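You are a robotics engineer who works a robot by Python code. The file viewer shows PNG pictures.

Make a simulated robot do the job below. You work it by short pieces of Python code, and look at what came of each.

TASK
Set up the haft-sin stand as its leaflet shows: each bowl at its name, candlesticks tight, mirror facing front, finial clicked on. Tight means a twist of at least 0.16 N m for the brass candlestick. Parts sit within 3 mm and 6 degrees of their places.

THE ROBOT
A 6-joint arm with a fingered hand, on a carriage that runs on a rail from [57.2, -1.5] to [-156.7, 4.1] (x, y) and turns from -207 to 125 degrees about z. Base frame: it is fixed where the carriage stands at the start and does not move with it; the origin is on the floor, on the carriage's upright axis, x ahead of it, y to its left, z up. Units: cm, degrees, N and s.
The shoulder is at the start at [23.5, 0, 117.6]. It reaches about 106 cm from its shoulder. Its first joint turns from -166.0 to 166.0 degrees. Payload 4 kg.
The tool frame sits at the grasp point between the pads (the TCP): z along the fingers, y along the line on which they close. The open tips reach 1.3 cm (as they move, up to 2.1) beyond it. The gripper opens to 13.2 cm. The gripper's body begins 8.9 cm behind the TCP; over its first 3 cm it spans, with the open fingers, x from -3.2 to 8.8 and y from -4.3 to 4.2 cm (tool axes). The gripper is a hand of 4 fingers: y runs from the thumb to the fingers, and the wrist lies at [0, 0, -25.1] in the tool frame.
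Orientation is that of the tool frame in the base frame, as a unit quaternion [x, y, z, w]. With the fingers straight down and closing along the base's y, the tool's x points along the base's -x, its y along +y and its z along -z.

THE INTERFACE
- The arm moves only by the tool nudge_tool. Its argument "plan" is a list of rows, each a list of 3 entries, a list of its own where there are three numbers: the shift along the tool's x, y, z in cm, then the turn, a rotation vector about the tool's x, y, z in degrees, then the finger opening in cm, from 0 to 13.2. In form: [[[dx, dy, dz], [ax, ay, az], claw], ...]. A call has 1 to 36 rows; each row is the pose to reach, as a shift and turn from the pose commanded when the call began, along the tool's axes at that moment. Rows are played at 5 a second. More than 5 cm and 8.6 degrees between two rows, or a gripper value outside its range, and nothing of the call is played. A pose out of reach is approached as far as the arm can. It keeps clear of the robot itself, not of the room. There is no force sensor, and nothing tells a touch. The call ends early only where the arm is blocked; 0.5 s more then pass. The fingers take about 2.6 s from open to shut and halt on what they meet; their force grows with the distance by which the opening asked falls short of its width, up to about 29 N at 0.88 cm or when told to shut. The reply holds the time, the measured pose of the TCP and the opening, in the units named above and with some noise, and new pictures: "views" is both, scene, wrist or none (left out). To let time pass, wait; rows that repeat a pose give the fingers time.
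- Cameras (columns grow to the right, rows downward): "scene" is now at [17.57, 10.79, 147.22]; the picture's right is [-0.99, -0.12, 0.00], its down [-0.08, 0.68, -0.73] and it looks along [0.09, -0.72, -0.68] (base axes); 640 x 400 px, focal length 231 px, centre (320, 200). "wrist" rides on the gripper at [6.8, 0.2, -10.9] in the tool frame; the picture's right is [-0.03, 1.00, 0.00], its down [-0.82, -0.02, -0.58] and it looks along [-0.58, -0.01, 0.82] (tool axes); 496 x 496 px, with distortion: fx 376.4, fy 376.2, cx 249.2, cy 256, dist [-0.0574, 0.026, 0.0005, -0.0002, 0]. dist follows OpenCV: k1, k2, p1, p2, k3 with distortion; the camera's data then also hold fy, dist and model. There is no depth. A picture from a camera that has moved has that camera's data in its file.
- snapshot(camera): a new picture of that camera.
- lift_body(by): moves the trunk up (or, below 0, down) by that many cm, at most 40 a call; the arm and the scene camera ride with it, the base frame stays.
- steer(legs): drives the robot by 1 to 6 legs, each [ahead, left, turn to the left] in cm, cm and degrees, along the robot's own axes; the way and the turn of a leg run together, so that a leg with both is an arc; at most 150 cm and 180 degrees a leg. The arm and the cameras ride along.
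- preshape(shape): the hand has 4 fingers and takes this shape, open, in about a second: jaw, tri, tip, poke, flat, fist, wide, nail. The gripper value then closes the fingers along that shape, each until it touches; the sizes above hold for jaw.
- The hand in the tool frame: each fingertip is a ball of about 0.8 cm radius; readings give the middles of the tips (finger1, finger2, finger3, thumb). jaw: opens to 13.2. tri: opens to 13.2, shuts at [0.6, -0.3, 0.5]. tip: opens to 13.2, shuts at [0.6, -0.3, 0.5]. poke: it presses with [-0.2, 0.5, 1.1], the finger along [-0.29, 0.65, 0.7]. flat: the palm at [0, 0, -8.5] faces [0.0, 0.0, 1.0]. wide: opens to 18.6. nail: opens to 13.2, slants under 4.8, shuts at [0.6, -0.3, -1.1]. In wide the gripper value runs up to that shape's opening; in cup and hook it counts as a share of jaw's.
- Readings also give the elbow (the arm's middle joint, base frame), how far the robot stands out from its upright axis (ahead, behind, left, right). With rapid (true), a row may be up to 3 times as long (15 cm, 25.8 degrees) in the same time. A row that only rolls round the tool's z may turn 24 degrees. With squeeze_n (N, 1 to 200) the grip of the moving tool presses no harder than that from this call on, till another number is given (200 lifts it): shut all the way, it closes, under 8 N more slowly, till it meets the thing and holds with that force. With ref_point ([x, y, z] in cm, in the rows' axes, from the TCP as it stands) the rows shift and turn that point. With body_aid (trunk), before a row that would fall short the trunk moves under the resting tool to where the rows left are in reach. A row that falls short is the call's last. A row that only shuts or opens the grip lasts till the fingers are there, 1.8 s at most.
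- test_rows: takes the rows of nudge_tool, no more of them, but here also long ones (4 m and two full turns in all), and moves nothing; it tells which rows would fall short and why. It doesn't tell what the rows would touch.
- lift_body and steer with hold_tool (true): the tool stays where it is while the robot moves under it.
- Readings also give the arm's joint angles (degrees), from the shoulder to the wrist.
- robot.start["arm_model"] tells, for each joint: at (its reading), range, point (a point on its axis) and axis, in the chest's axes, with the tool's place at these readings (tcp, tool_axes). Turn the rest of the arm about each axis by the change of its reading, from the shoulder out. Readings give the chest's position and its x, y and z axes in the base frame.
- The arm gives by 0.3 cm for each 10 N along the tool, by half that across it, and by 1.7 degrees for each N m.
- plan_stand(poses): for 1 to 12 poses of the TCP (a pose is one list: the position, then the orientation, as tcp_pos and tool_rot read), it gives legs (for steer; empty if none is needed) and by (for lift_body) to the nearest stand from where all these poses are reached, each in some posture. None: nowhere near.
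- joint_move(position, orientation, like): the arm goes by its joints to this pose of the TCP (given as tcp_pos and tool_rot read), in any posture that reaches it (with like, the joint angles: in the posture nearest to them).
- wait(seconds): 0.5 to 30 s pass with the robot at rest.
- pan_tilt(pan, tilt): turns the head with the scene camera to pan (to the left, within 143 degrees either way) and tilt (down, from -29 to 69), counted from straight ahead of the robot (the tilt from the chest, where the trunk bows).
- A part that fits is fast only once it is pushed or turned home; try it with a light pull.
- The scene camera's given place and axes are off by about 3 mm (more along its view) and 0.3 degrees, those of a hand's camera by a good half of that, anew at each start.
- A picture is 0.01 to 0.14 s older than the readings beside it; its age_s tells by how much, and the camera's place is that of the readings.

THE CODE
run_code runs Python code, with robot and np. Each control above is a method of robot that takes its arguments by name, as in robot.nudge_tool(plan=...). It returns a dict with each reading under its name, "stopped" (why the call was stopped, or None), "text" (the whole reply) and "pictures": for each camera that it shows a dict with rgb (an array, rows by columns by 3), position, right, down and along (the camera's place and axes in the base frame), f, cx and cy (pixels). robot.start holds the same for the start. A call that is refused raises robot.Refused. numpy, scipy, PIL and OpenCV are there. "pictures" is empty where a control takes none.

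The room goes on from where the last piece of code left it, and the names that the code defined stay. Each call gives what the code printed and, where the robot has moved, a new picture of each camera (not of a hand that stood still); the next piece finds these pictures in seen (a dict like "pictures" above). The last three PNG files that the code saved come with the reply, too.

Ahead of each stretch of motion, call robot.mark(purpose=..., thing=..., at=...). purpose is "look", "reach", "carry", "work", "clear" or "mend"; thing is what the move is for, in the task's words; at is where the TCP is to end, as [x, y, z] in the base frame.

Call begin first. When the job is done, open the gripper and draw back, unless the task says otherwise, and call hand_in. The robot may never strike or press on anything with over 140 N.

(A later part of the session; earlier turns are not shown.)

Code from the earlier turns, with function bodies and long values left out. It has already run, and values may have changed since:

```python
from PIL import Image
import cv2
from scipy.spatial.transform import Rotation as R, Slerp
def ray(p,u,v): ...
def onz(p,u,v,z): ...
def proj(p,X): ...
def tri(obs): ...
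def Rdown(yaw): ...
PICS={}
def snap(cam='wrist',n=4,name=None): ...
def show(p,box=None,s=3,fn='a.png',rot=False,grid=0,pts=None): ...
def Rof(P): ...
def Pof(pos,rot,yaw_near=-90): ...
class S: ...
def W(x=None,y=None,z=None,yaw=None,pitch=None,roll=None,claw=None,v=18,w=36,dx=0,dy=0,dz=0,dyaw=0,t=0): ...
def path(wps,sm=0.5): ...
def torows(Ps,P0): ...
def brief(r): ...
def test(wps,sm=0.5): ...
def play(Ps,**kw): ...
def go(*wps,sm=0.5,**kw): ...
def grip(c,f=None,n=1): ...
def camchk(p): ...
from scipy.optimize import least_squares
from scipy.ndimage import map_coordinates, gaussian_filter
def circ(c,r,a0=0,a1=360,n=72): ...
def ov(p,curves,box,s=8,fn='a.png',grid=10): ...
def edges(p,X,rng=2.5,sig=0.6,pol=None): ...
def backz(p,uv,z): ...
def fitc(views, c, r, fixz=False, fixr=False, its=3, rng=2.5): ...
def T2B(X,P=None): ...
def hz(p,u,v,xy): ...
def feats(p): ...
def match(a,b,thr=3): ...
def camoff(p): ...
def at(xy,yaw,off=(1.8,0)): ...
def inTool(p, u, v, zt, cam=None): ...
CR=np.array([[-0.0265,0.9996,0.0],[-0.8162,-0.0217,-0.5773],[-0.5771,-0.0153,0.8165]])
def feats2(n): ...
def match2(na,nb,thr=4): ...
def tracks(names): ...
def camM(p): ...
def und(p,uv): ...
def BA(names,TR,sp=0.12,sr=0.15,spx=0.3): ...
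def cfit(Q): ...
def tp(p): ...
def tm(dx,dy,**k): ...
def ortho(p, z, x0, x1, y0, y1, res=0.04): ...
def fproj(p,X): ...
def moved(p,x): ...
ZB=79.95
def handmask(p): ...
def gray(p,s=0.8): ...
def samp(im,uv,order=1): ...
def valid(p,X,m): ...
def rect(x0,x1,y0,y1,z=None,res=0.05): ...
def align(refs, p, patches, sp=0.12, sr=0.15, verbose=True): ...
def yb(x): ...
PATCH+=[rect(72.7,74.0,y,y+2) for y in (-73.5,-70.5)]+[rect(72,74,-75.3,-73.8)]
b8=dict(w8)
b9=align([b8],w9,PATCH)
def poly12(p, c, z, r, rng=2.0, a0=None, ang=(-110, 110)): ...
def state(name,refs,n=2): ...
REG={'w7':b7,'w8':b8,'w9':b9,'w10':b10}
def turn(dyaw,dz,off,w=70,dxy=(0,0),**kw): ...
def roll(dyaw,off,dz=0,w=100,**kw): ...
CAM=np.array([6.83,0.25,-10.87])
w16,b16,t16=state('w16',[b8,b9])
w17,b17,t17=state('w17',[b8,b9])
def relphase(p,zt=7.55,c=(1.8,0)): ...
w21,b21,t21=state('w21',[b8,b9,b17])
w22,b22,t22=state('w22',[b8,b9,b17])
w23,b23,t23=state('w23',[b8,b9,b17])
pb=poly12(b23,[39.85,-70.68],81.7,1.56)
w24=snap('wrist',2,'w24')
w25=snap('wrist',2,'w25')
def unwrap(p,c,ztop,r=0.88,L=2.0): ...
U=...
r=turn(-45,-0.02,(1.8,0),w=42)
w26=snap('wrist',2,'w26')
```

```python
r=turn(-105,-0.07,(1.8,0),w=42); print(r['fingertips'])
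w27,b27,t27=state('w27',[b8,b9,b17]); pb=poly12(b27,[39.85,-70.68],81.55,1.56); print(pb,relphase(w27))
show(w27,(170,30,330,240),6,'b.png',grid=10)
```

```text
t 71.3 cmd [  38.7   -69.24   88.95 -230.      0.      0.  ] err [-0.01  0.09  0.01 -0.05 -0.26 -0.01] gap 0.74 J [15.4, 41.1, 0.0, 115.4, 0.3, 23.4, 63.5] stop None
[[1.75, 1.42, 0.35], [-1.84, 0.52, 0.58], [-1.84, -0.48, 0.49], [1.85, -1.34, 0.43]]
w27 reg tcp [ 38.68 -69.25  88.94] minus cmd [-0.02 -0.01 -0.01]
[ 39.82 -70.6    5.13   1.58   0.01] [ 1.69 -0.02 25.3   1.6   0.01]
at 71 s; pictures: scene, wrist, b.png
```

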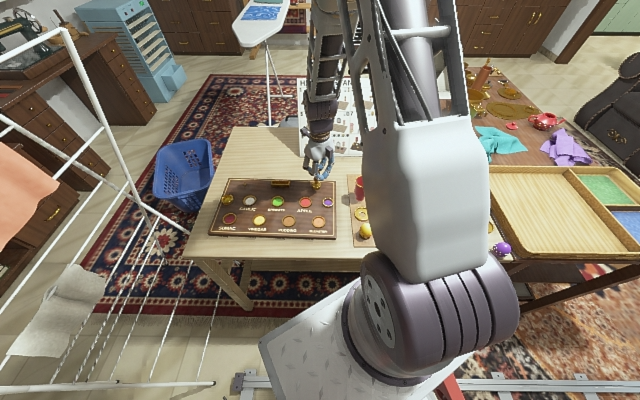

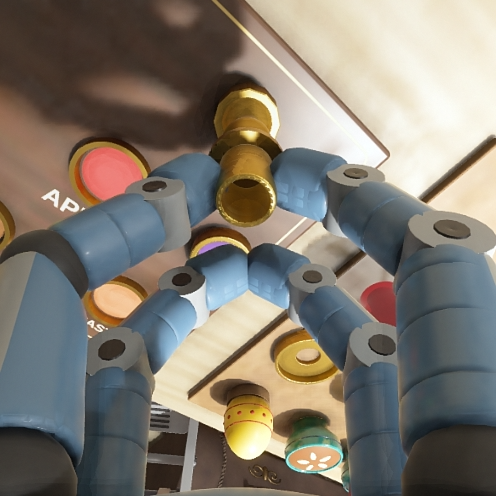

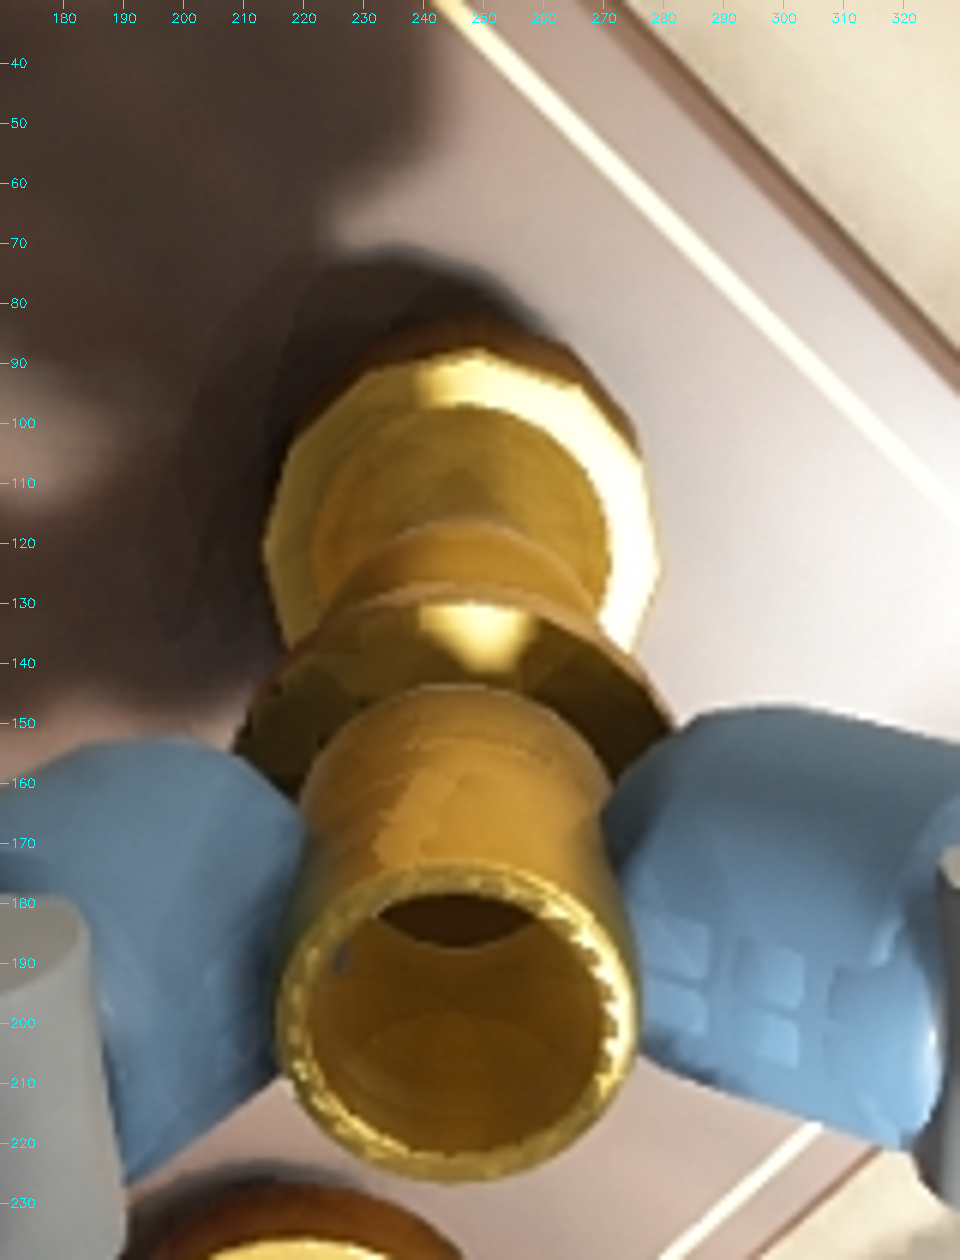

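```python
r=turn(-95,-0.04,(1.8,0),w=42); print(r['fingertips'])
w28,b28,t28=state('w28',[b8,b9,b17]); pb=poly12(b28,[39.85,-70.68],81.5,1.56); print(pb,relphase(w28))
show(w28,(170,30,330,240),6,'b.png',grid=10)
```

```text
t 74.6 cmd [  41.33  -69.59   88.91 -325.      0.      0.  ] err [-0.09 -0.05 -0.02 -0.09  0.22  0.07] gap 0.7 J [12.7, 41.9, 0.0, 113.1, 0.4, 24.9, 161.2] stop None
[[1.85, 1.53, 0.52], [-1.84, 0.52, 0.58], [-1.84, -0.48, 0.49], [1.83, -1.19, 0.46]]
w28 reg tcp [ 41.37 -69.7   88.91] minus cmd [ 0.04 -0.12  0.  ]
[ 39.89 -70.67  29.61   1.59   0.01] [ 1.74  0.09 23.79  1.59  0.01]
at 75 s; pictures: scene, wrist, b.png
```

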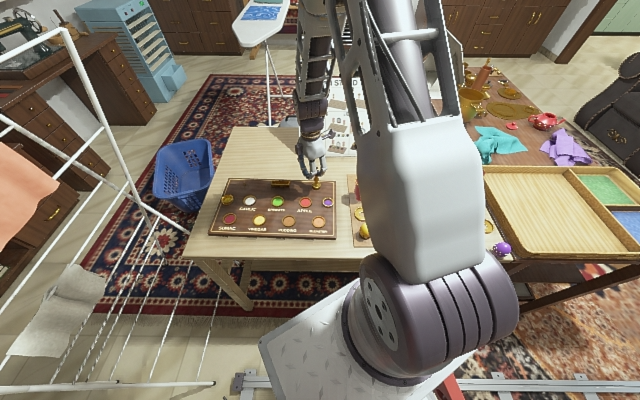

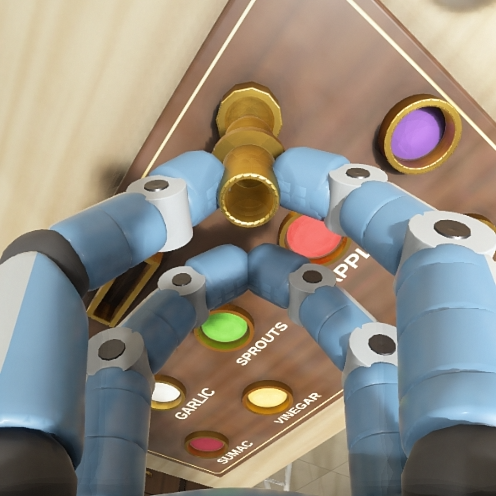

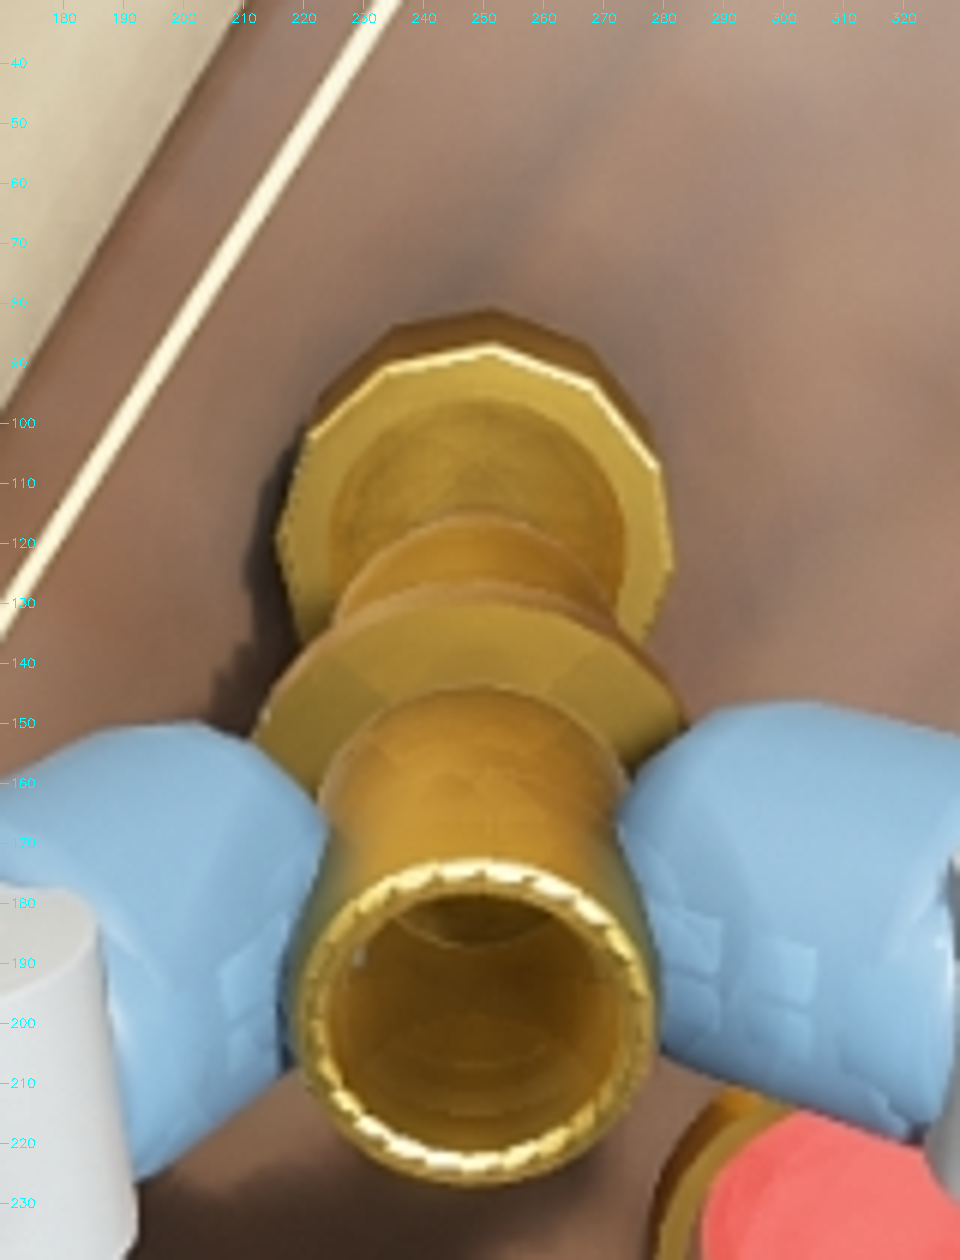

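```python
def topz(b,axis,z0=89.9,r=0.88):
    cam=np.array(b['position']); base=np.degrees(np.arctan2(cam[1]-axis[1],cam[0]-axis[0]))
    best=None
    for zz in (z0-0.4,z0-0.2,z0,z0+0.2):
        e=edges(b,circ([*axis,zz],r,base+125,base+235,40),2.0)
        if len(e)<15: continue
        f=lambda z:np.hypot(*(backz(b,e,z[0])[:,:2]-axis).T)-r
        s=least_squares(f,[zz],loss='soft_l1',f_scale=0.02)
        k=s.cost/len(e)
        if best is None or k<best[0]: best=(k,s.x[0],len(e))
    return best
for n,(u,v) in dict(w14=(251,200.5),w16=(251,195),w17=(248,193.2),w18=(248,193.2),w21=(248.5,196.3),w24=(247,197.8),w28=(249,199.7)).items():
    b=REG.get(n) or align([b8,b9,b17],PICS[n],PATCH,verbose=False); REG[n]=b
    print(n,hz(b,u,v,[39.86,-70.68]),topz(b,np.array([39.86,-70.68])))
show(w28,(200,70,300,150),12,'a.png',grid=10);show(w21,(200,70,300,150),12,'b.png',grid=10);show(w16,(200,70,300,150),12,'c.png',grid=10)
```

```text
w14 [ 39.86 -70.68  90.  ] (np.float64(0.0001435064309759326), np.float64(89.85003204498224), 17)
w16 [ 39.87 -70.69  89.94] (np.float64(4.22982250523718e-05), np.float64(90.05478379559723), 29)
w17 [ 39.86 -70.64  89.94] (np.float64(0.00013324418062144686), np.float64(89.69821160725492), 35)
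w18 [ 39.86 -70.63  89.94] (np.float64(0.00013001779309207247), np.float64(90.05729088276203), 33)
w21 [ 39.84 -70.65  89.88] (np.float64(4.4342582690567316e-05), np.float64(90.00346316478466), 22)
w24 [ 39.86 -70.66  89.83] (np.float64(6.999645014248705e-05), np.float64(89.92754410318582), 37)
w28 [ 39.84 -70.65  89.79] (np.float64(7.072816082097759e-05), np.float64(89.8700323011865), 23)
at 75 s; pictures: a.png, b.png, c.png
```

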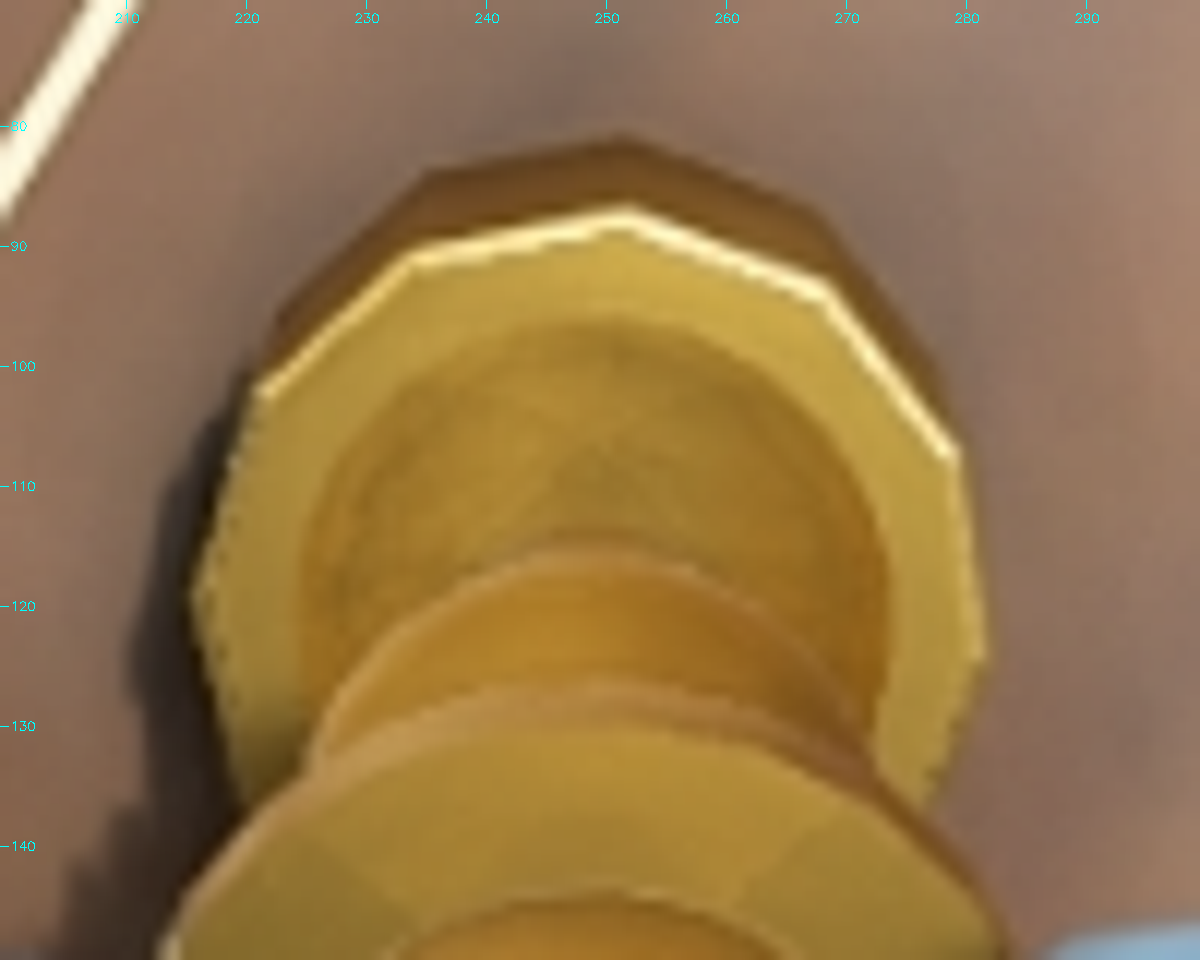

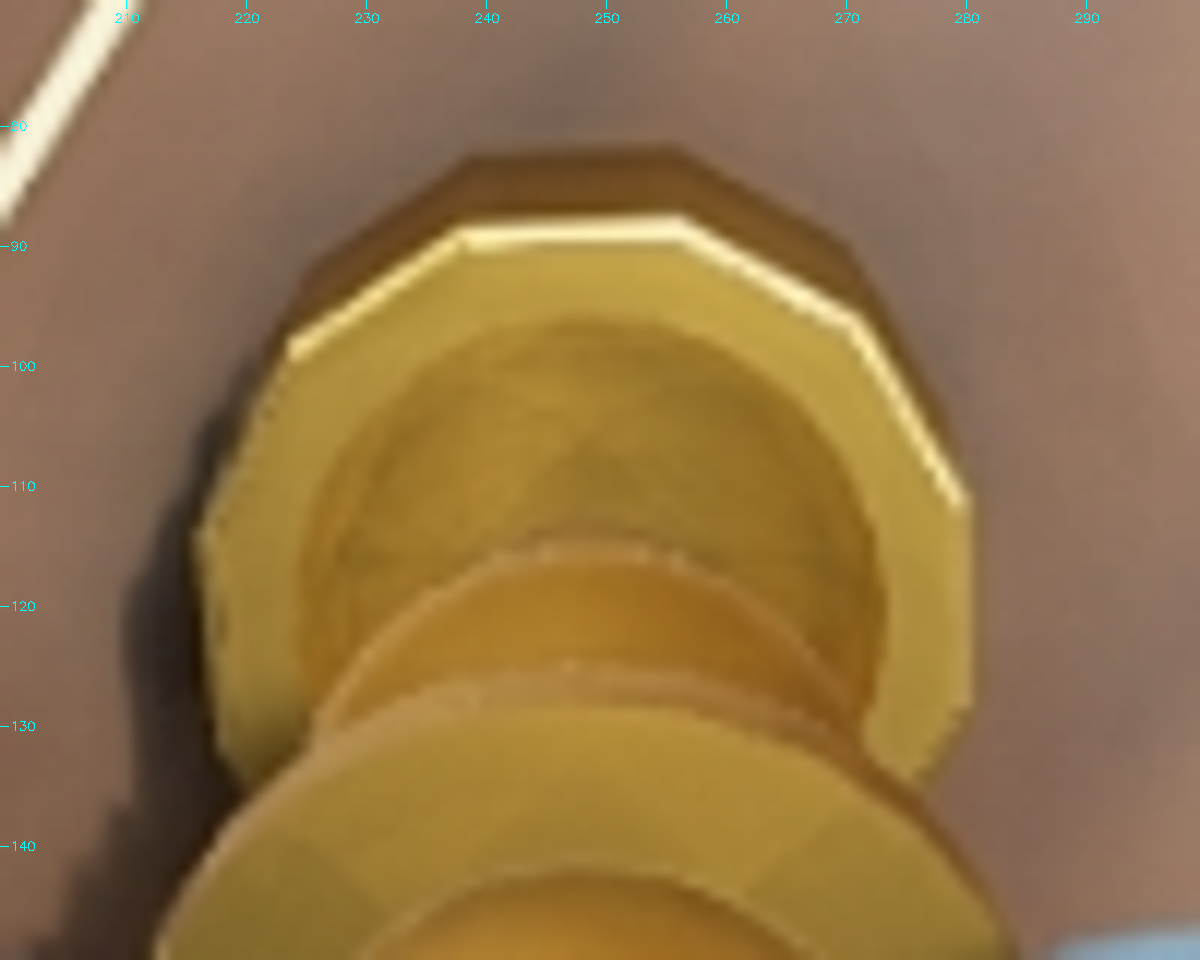

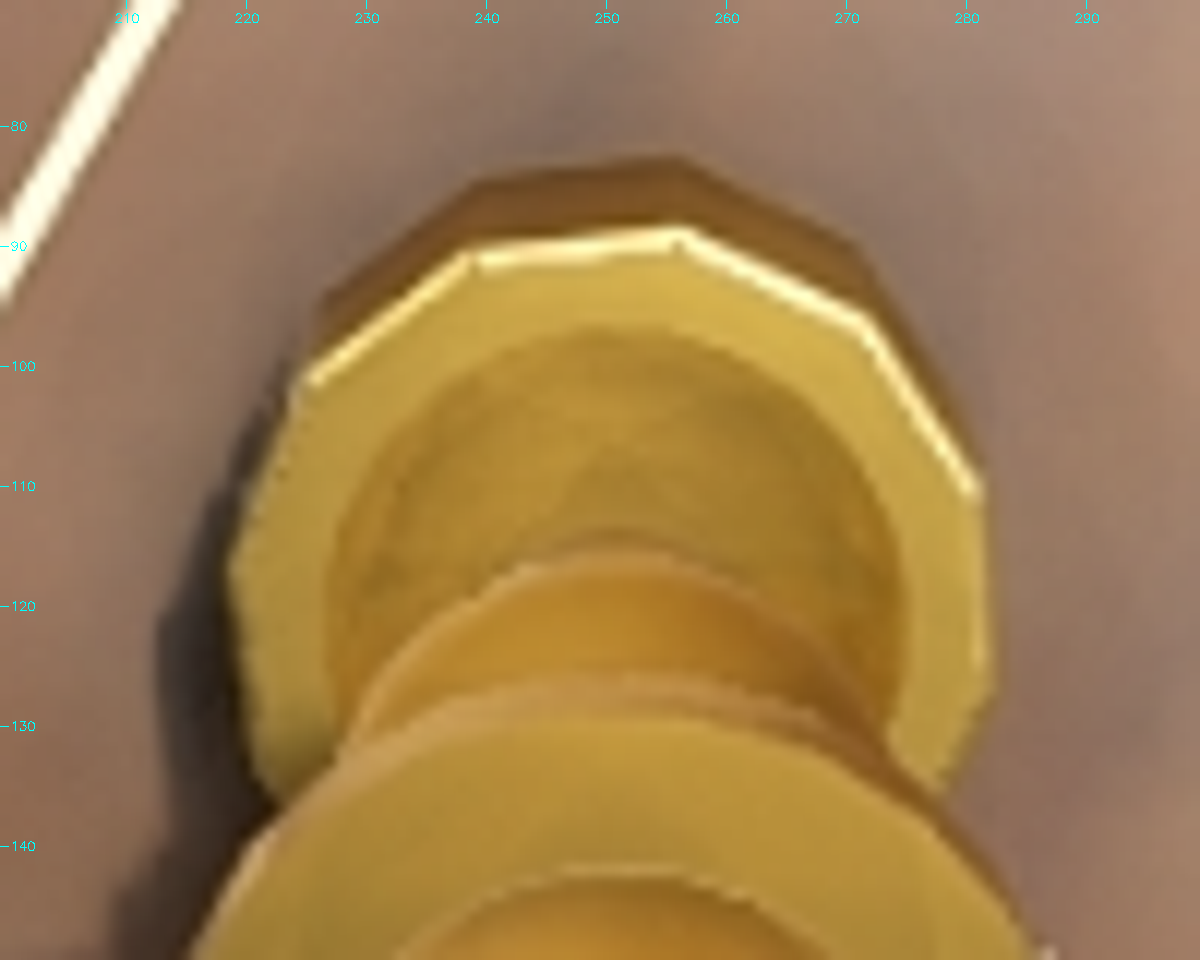

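```python
NP=[100]
def nm():
    NP[0]+=1; return 'w%d'%NP[0]
def dph(a,b): return (b-a+15)%30-15
def screwpass(back,chunks,f=18,dz0=0,dxy=(0,0),zt=7.4):
    if back:
        grip(3.0); turn(back,dz0,(1.8,0),w=110,dxy=dxy,rapid=True); grip(0,f,n=3)
    ph=relphase(snap('wrist',2,nm()),zt); print('start',ph); ph=ph[2]
    for c in chunks:
        r=turn(-c,-0.1*c/360,(1.8,0),w=75,rapid=True); n=nm(); q=relphase(snap('wrist',2,n),zt); d=dph(ph,q[2]); ph=q[2]
        print(n,q,'lag',round(d,1),r['fingertips'][0],r['fingertips'][3])
        if abs(d)>7: return True
    return False
print(screwpass(325,[105,105,115],dz0=0.12))
show(PICS['w%d'%NP[0]],(170,30,330,240),6,'b.png',grid=10)
```

```text
t 76.1 cmd [  41.33  -69.59   88.91 -325.      0.      0.  ] err [-0.21 -0.14 -0.04  0.17  0.18  0.18] gap 3.09 J [12.7, 41.9, 0.0, 113.1, 0.2, 24.9, 161.0] stop None
tips [[1.76, 2.41, 0.5], [-1.79, 2.31, 0.48], [-1.83, -2.27, 0.52], [1.81, -2.24, 0.55]]
t 80.0 cmd [ 41.66 -70.62  89.03   0.     0.     0.  ] err [-0.19  0.1  -0.05  0.11 -0.11 -0.  ] gap 3.09 J [12.6, 42.4, 0.0, 111.4, -0.3, 26.1, -163.3] stop None
t 81.7 cmd [ 41.66 -70.62  89.03   0.     0.     0.  ] err [-0.17  0.12 -0.1  -0.11  0.    0.  ] gap 0.87 J [12.6, 42.5, 0.0, 111.4, -0.2, 26.1, -163.1] stop None
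tips [[1.84, 1.45, 0.52], [-1.78, 0.56, 0.49], [-1.87, -0.59, 0.45], [1.82, -1.49, 0.48]]
start [ 1.79 -0.03 29.1   1.56  0.01]
t 84.0 cmd [  39.39  -72.36   89.   -105.      0.      0.  ] err [-0.15  0.07 -0.16 -0.28 -0.32  0.04] gap 0.87 J [15.6, 43.5, 0.0, 109.2, 0.3, 27.6, -61.4] stop None
w102 [1.77 0.01 4.5  1.59 0.01] lag 5.4 [1.81, 1.42, 0.47] [1.78, -1.3, 0.43]
t 86.2 cmd [  38.3   -69.72   88.97 -210.      0.      0.  ] err [-0.17  0.01 -0.14 -0.13 -0.14 -0.08] gap 0.81 J [16.0, 41.4, 0.0, 114.6, 0.2, 23.9, 43.1] stop None
w103 [ 1.79 -0.05  4.68  1.57  0.01] lag 0.2 [1.81, 1.42, 0.47] [1.86, -1.48, 0.41]
t 88.6 cmd [  41.33  -69.59   88.94 -325.      0.      0.  ] err [-0.2  -0.08 -0.02  0.02  0.    0.  ] gap 0.81 J [12.7, 41.9, 0.0, 113.2, 0.3, 24.9, 161.1] stop None
w104 [ 1.73 -0.01 18.03  1.58  0.01] lag 13.4 [1.81, 1.42, 0.47] [1.66, -1.33, 0.49]
True
at 89 s; pictures: scene, wrist, b.png
```

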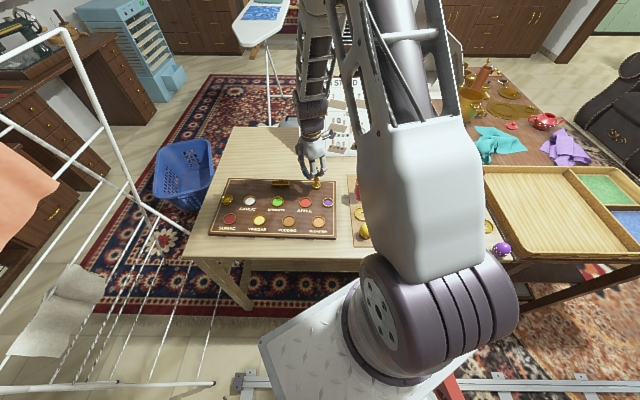

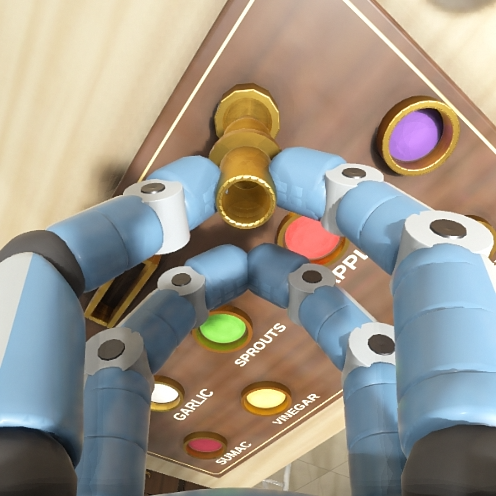

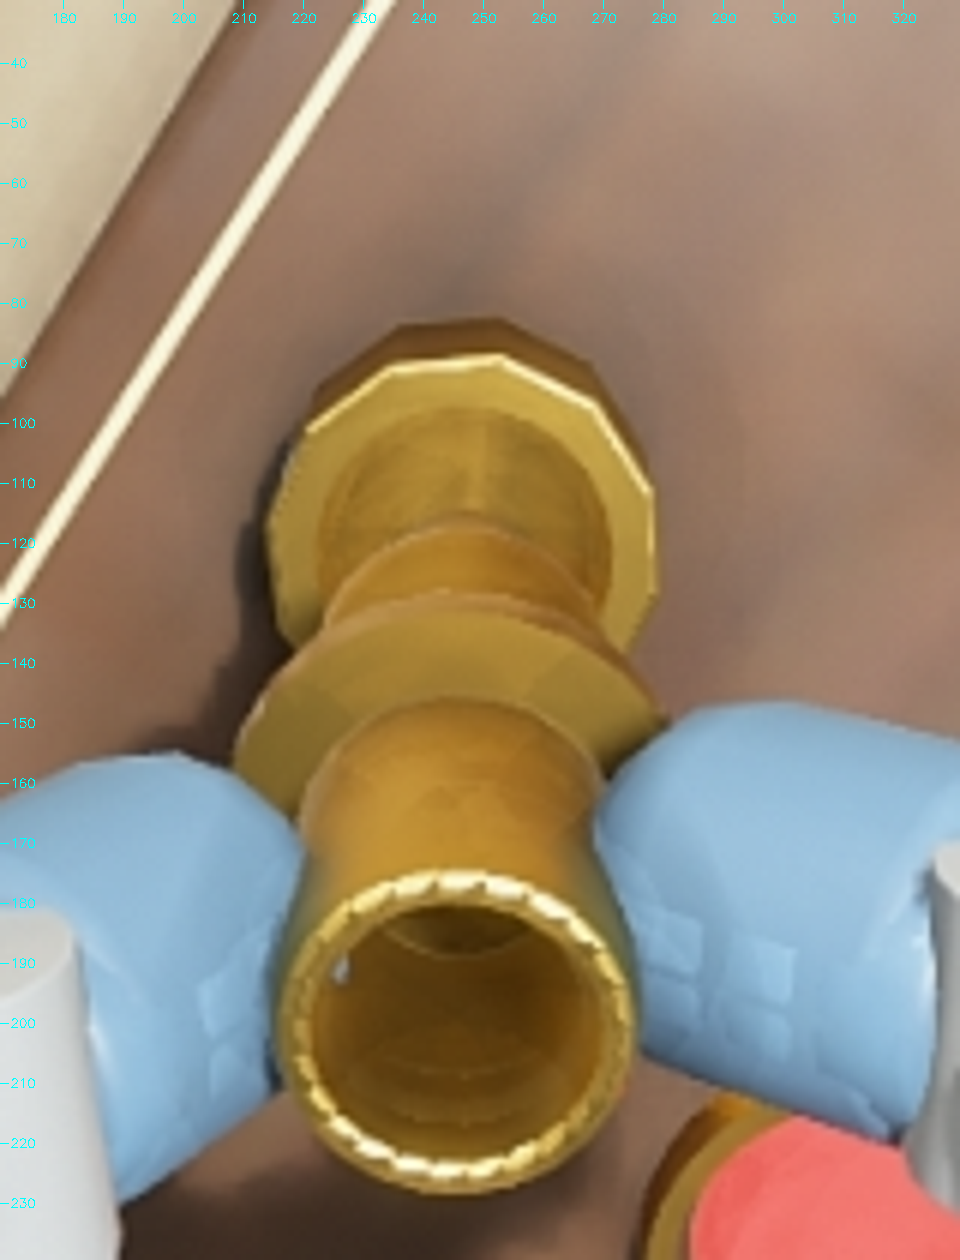

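```python
def yawof(b):
    Rt=camM(b)*R.from_matrix(CR.T).inv(); return Pof([0,0,0],Rt,S.P[3])[3:]
REFS=[b8,b9,b17]
def look(zt=7.4,pz=81.55,c=(39.86,-70.68)):
    n=nm(); w,b,t=state(n,REFS,3); pb=poly12(b,c,pz,1.56); print('   ang-cmd',yawof(b)-S.P[3:],'given',yawof(w)-S.P[3:],'world foot',pb,'rel',relphase(w,zt)); return b
ba=look()
grip(3.0); bb=look()
turn(55,0,(1.8,0),w=90,rapid=True); grip(0,29,n=5); bc=look()
r=turn(-45,0,(1.8,0),w=25); print(r['fingertips']); bd=look()
show(bd,(170,30,330,240),6,'b.png',grid=10)
```

```text
w105 reg tcp [ 41.27 -69.67  88.85] minus cmd [-0.06 -0.08 -0.09]
   ang-cmd [0.4  0.1  0.09] given [0.18 0.13 0.08] world foot [ 39.86 -70.69  23.13   1.57   0.01] rel [ 1.73 -0.01 18.02  1.58  0.01]
t 89.9 cmd [  41.33  -69.59   88.94 -325.      0.      0.  ] err [-0.19 -0.09  0.   -0.09  0.03 -0.11] gap 3.12 J [12.7, 41.9, 0.0, 113.2, 0.3, 24.9, 161.2] stop None
tips [[1.8, 2.47, 0.42], [-1.85, 2.23, 0.56], [-1.81, -2.08, 0.61], [1.79, -2.34, 0.5]]
w106 reg tcp [ 41.26 -69.67  88.88] minus cmd [-0.08 -0.08 -0.06]
   ang-cmd [0.31 0.08 0.16] given [0.06 0.12 0.1 ] world foot [ 39.84 -70.69  24.17   1.58   0.01] rel [ 1.73  0.01 18.63  1.58  0.01]
t 91.5 cmd [  39.86  -68.82   88.94 -270.      0.      0.  ] err [-0.1   0.06 -0.09 -0.    0.08 -0.08] gap 3.01 J [14.0, 41.1, 0.0, 115.3, -0.1, 23.8, 105.2] stop None
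t 93.3 cmd [  39.86  -68.82   88.94 -270.      0.      0.  ] err [-0.09 -0.02 -0.12 -0.16  0.24 -0.08] gap 0.87 J [14.0, 41.2, 0.0, 115.3, -0.1, 23.8, 105.4] stop None
tips [[1.86, 1.33, 0.48], [-1.78, 0.56, 0.4], [-1.76, -0.39, 0.4], [1.93, -1.4, 0.32]]
w107 reg tcp [ 39.11 -68.9   89.23] minus cmd [-0.75 -0.08  0.29]
   ang-cmd [ 0.26 -0.03 -0.3 ] given [-0.1   0.12 -0.03] world foot [ 39.82 -70.67   7.34   1.54   0.02] rel [ 1.78 -0.1  23.19  1.57  0.01]
t 96.0 cmd [  41.13  -69.35   88.94 -315.      0.      0.  ] err [-0.22 -0.18  0.02  0.18 -0.34  0.23] gap 0.54 J [12.9, 41.8, 0.0, 113.6, -0.6, 24.4, 151.7] stop None
[[1.79, 0.1, -0.06], [-1.78, 0.56, 0.4], [-1.76, -0.39, 0.4], [1.95, -0.43, 0.15]]
w108 reg tcp [ 40.45 -70.03  88.62] minus cmd [-0.69 -0.68 -0.32]
   ang-cmd [ 0.29 -0.65  0.11] given [ 0.22 -0.33  0.05] world foot [ 39.82 -70.67  11.87   1.56   0.02] rel [ 1.38  0.   26.98  1.41  0.01]
at 96 s; pictures: scene, wrist, b.png
```

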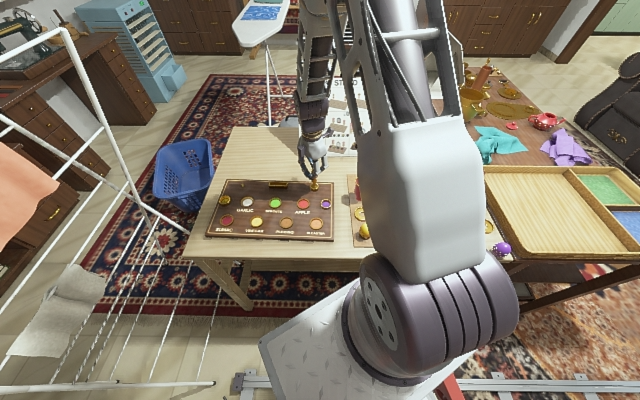

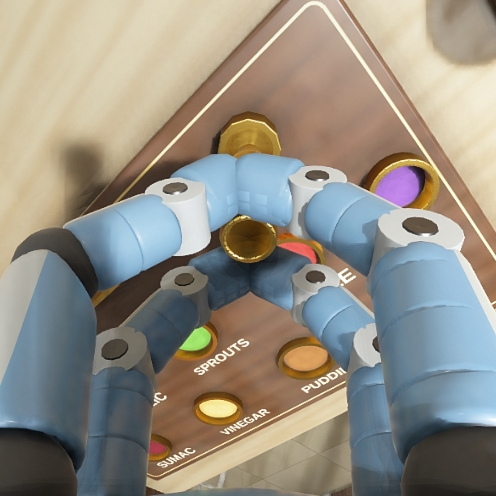

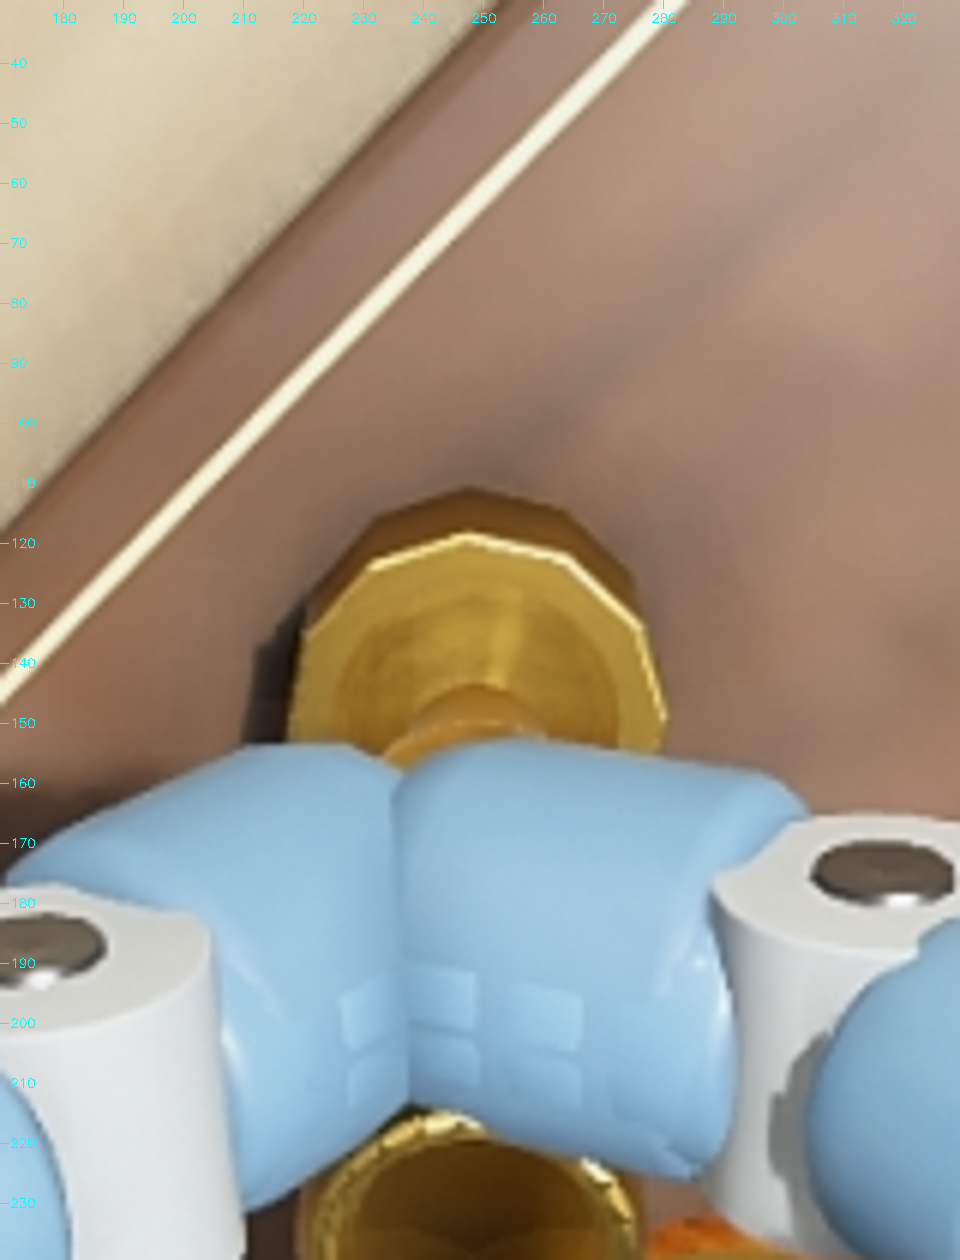

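```python
robot.mark(purpose='mend',thing='new grip on the first brass candlestick, at its foot',at=[41.0,-69.5,81.8])
r=grip(5.2)
n=nm(); w=snap('wrist',3,n)
C0=np.array([39.86,-70.68,0])
class BT: t=np.zeros(3); th=0.0
def b2w(X): return R.from_euler('z',BT.th,degrees=True).apply(np.array(X,float)-C0)+C0+BT.t
def w2b(X): return R.from_euler('z',-BT.th,degrees=True).apply(np.array(X,float)-C0-BT.t)+C0
def toB(p):
    q=dict(p); Rz=R.from_euler('z',-BT.th,degrees=True); q.update(position=w2b(p['position']),right=Rz.apply(p['right']),down=Rz.apply(p['down']),along=Rz.apply(p['along'])); return q
show(w,None,2.5,'a.png',grid=20)
q=relphase(w,7.35,(0.3,0)); print(q, T2B([q[0],q[1],0]))
```

```text
t 97.1 cmd [  41.13  -69.35   88.94 -315.      0.      0.  ] err [-0.19  0.08 -0.09  0.03 -0.02 -0.26] gap 5.05 J [12.7, 41.9, 0.0, 113.5, -0.2, 24.9, 151.6] stop None
tips [[1.78, 3.39, 0.59], [-1.82, 3.28, 0.49], [-1.78, -3.33, 0.59], [1.85, -3.45, 0.48]]
[ 0.27  0.01 10.15  1.56  0.03] [[ 40.93 -69.53  88.94]]
at 97 s; pictures: scene, wrist, a.png
```

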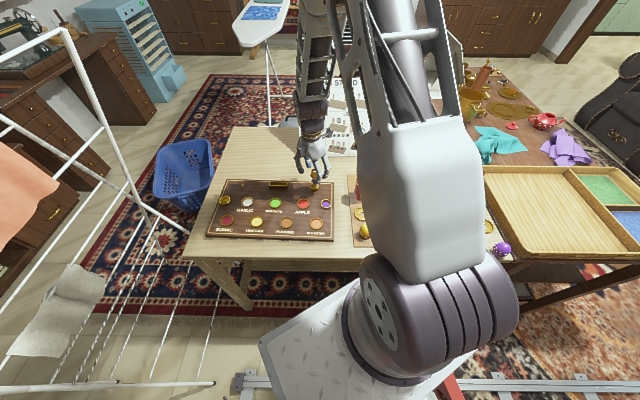

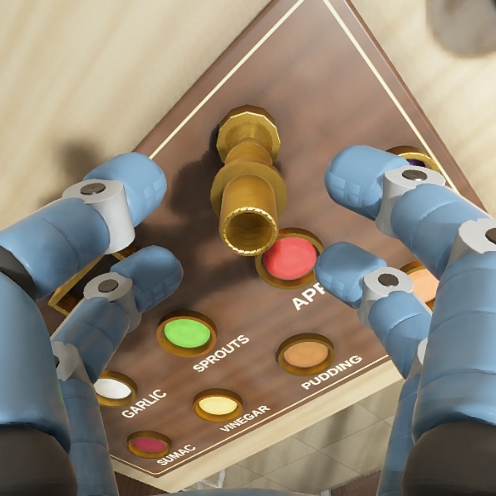

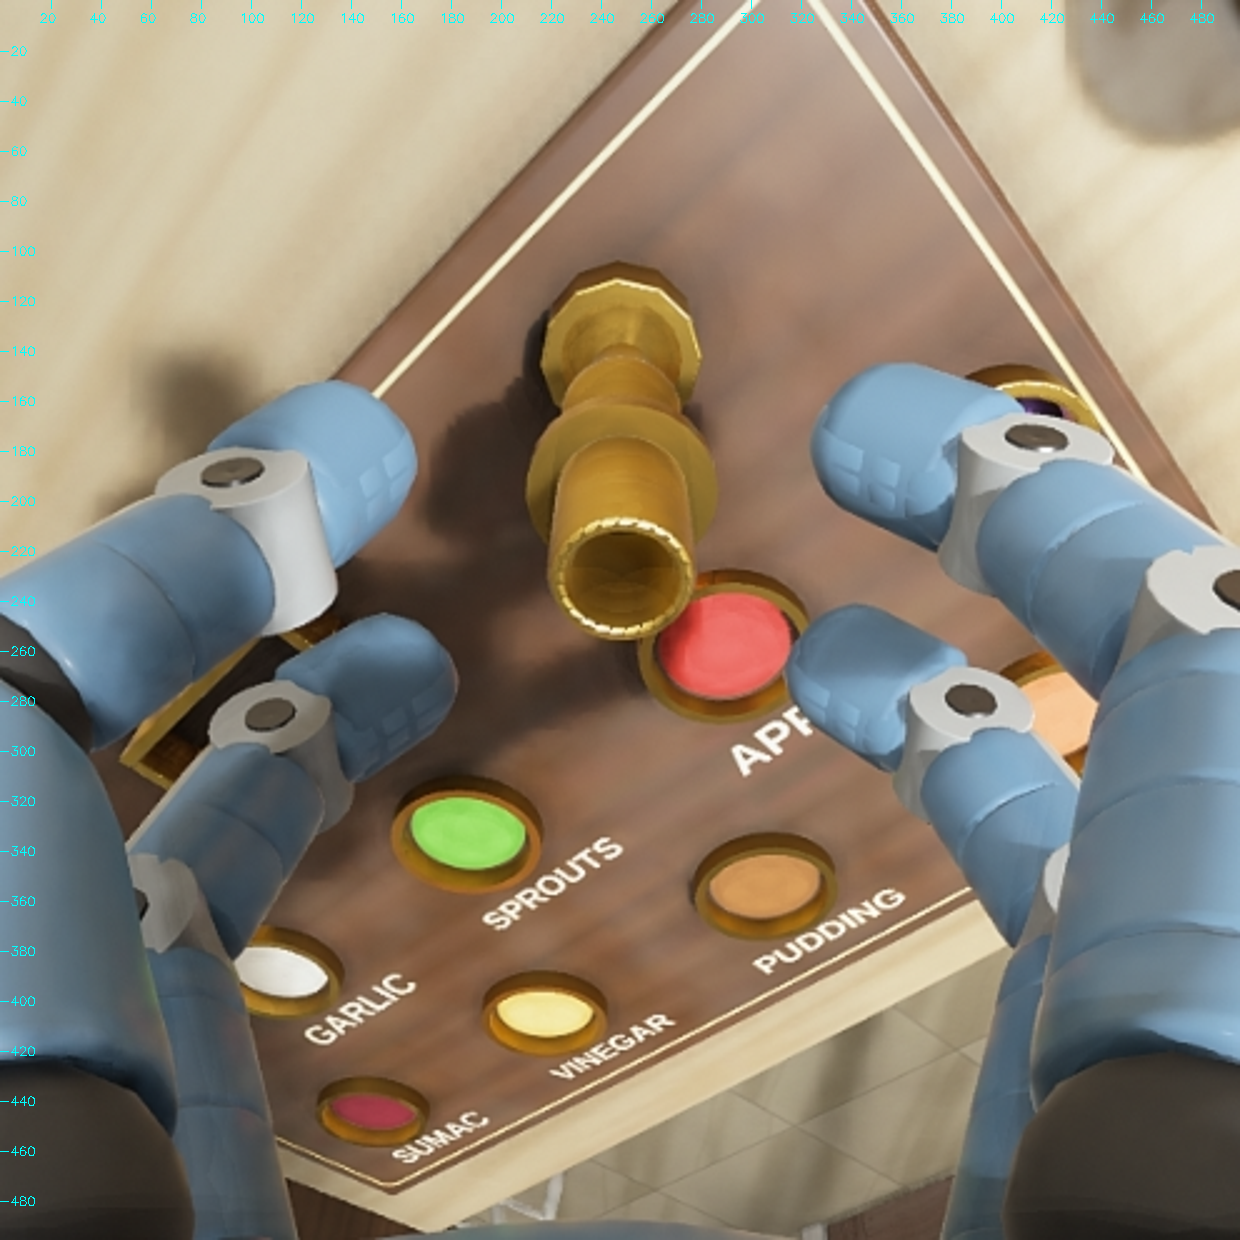

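```python
f=poly12(w,onz(w,248,137,81.55)[:2],81.55,1.56); print(f)
BT.t=np.array([f[0]-39.86,f[1]+70.68,0])
def score(q,refs):
    mp=handmask(q); g=gray(q,1.5); sc=[]
    for ref in refs:
        mr=handmask(ref); gr=gray(ref,1.5)
        for Q in PATCH:
            ok=valid(ref,Q,mr)&valid(q,Q,mp)
            if ok.mean()<0.35: continue
            sc.append(np.corrcoef(samp(gr,fproj(ref,Q[ok])),samp(g,fproj(q,Q[ok])))[0,1])
    return np.mean(sc)
sc=[]
for th in np.arange(-4,4.1,0.5):
    BT.th=th; sc.append((score(toB(w),[REG['w21'],REG['w22']]),th))
BT.th=max(sc)[1]; print(max(sc))
b=align([REG['w21'],REG['w22'],b8],toB(w),PATCH,sp=0.2,sr=0.3)
REG[n]=b; b109=b
Image.fromarray(np.vstack([ortho(b,ZB,30,78,-78,-45,0.04)])).save('a.png')
Image.fromarray(np.vstack([ortho(REG['w22'],ZB,30,78,-78,-45,0.04)])).save('b.png')
print(poly12(b,[39.86,-70.68],81.55,1.56),BT.t,BT.th)
```

```text
[ 40.2  -70.09  19.3    1.54   0.02]
(np.float64(0.1708869205998138), np.float64(0.0))
align [-0.2  -0.13  0.08 -0.51  0.01  0.66] items 15 kept 15 mse [0.01 0.02 0.   0.   0.   0.02 0.03 0.   0.   0.   0.01 0.04 0.01 0.01 0.02]
[ 39.88 -70.67  16.58   1.59   0.01] [0.34 0.59 0.  ] 0.0
at 97 s; pictures: a.png, b.png
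```

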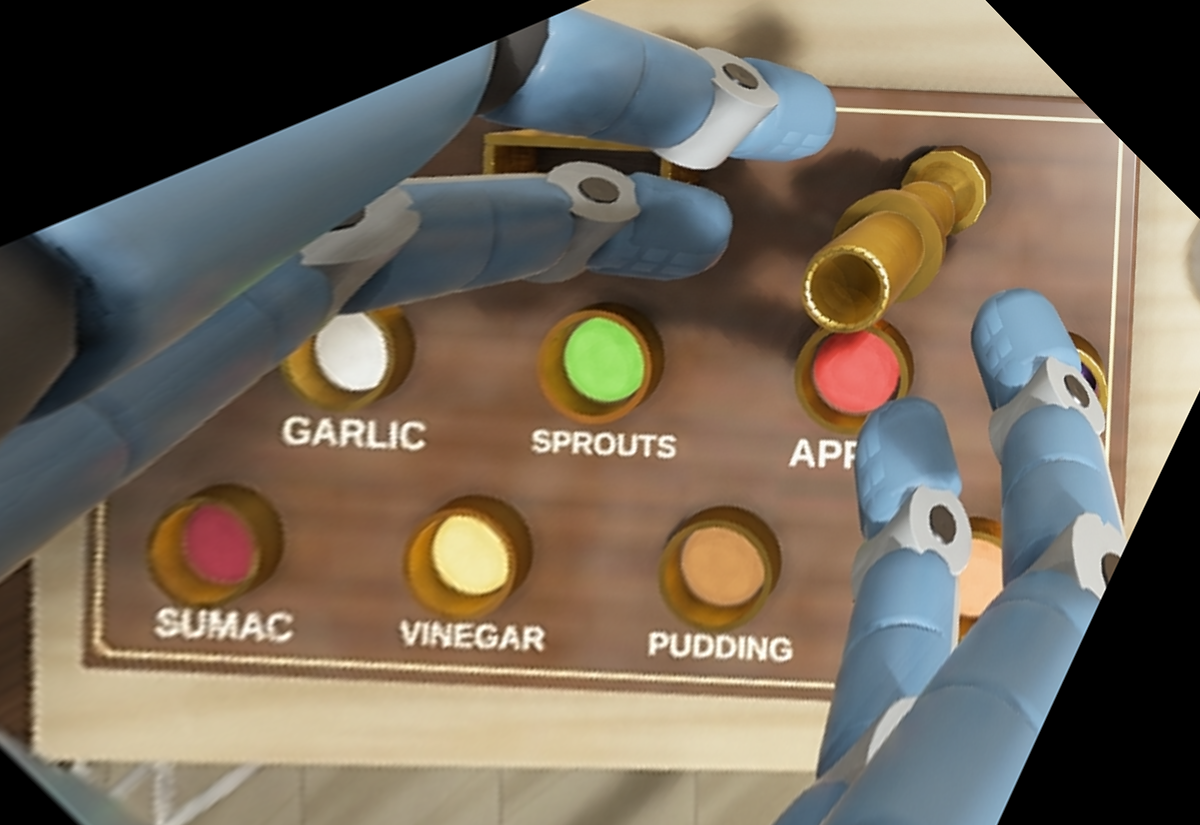

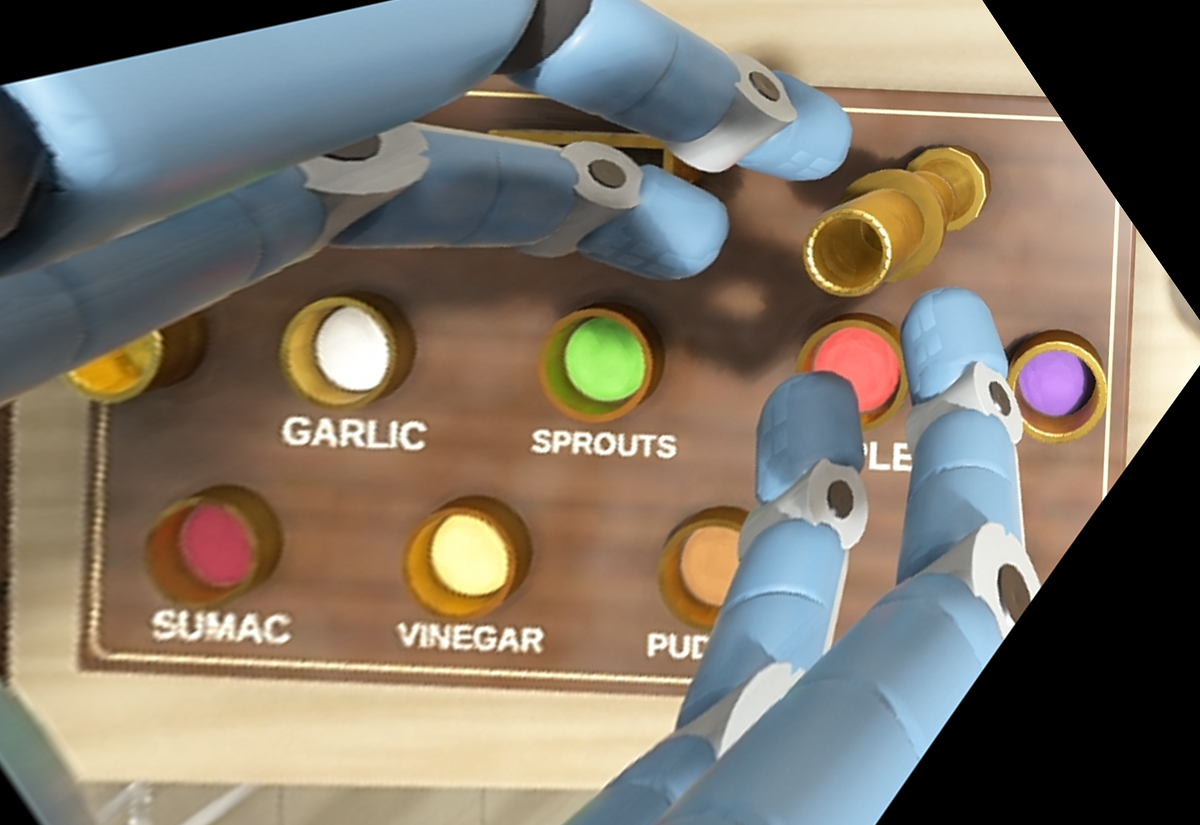

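```python
def yf(x): return -51.55+(x-70)*(-0.0405)
PATCH+=[rect(66,72.2,-53.8,-52.1),rect(56,62.3,-53.3,-51.8),rect(46,52.3,-52.9,-51.3)]
PATCH+=[rect(x,x+2,yf(x+1)-0.4,yf(x+1)+0.4) for x in np.arange(36,72,5)]
PATCH+=[rect(32.7+(y+70)*0.04,33.7+(y+70)*0.04,y,y+2) for y in (-72.3,-69,-58,-54)]
def fitBT(pairs):
    A=[];Bp=[]
    for w,b in pairs:
        for X in [(40,-70),(45,-62),(40,-62),(54,-70),(54,-62),(54,-55),(68,-70),(68,-60),(45,-55)]:
            uv=fproj(b,[X[0],X[1],ZB])[0]
            if 0<uv[0]<496 and 0<uv[1]<400: A.append(X);Bp.append(onz(w,*uv,ZB)[:2])
    A=np.array(A)-C0[:2];Bp=np.array(Bp)-C0[:2]
    f=lambda x:((A@np.array([[np.cos(x[2]),np.sin(x[2])],[-np.sin(x[2]),np.cos(x[2])]])+x[:2])-Bp).ravel()
    x=least_squares(f,[0,0,0]).x; return np.array([x[0],x[1],0]),np.degrees(x[2])
print('old',fitBT([(PICS[k],REG[k]) for k in ('w21','w22','w28','w105','w106','w16','w17')]))
BT.t,BT.th=fitBT([(w,b)]); print(BT.t,BT.th)
def tcpof(b): return np.array(b['position'])-camM(b).apply(R.from_matrix(CR.T).inv().apply(CAM))
def state(name,refs,n=2,verbose=False):
    w=snap('wrist',n,name); b=align(refs,toB(w),PATCH,verbose=verbose); REG[name]=b
    tcp=tcpof(b); print(name,'tcp(board)',tcp,'world minus cmd',b2w(tcp)-S.P[:3]); return w,b,tcp
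REFS=[b8,b17,REG['w22'],b109]
t=tcpof(b); d=b2w([39.86,-70.68,0])-b2w(t); print(t,d, relphase(w,7.35,inTool(w,248,137,7.35)[:2]))
```

```text
old (array([-0.06,  0.13,  0.  ]), np.float64(-0.32567675604384383))
[0.59 0.89 0.  ] -0.8017565208688688
[ 40.41 -70.14  88.91] [ -0.56  -0.53 -88.91] [1.07 0.04 3.64 1.54 0.01]
at 97 s; pictures: none, as the robot has not moved
```

```python
r=go(W(dx=d[0],dy=d[1],dz=-0.5,v=3),W(z=81.75,yaw=-272,claw=4.2,v=6,w=36),sm=0.4)
n=nm(); w,b,t=state(n,REFS,2,True); show(w,None,2.5,'a.png',grid=20)
```

```text
t 99.6 cmd [  40.58  -69.88   81.75 -272.      0.      0.  ] err [-0.19 -0.05 -0.08 -0.11  0.17  0.16] gap 4.3 J [13.7, 50.8, 0.0, 111.1, 0.7, 18.2, 106.8] stop None
align [ 0.16 -0.03  0.02  0.16  0.71 -0.33] items 23 kept 6 mse [1.18 1.49 0.76 0.84 1.82 1.26 1.43 0.75 1.19 0.45 1.41 0.75 2.05 0.42 0.09 1.   1.4  0.73 0.91 0.27 0.1  1.84 0.31]
w110 tcp(board) [ 39.81 -70.73  81.63] world minus cmd [-0.17  0.05 -0.12]
at 100 s; pictures: scene, wrist, a.png
```

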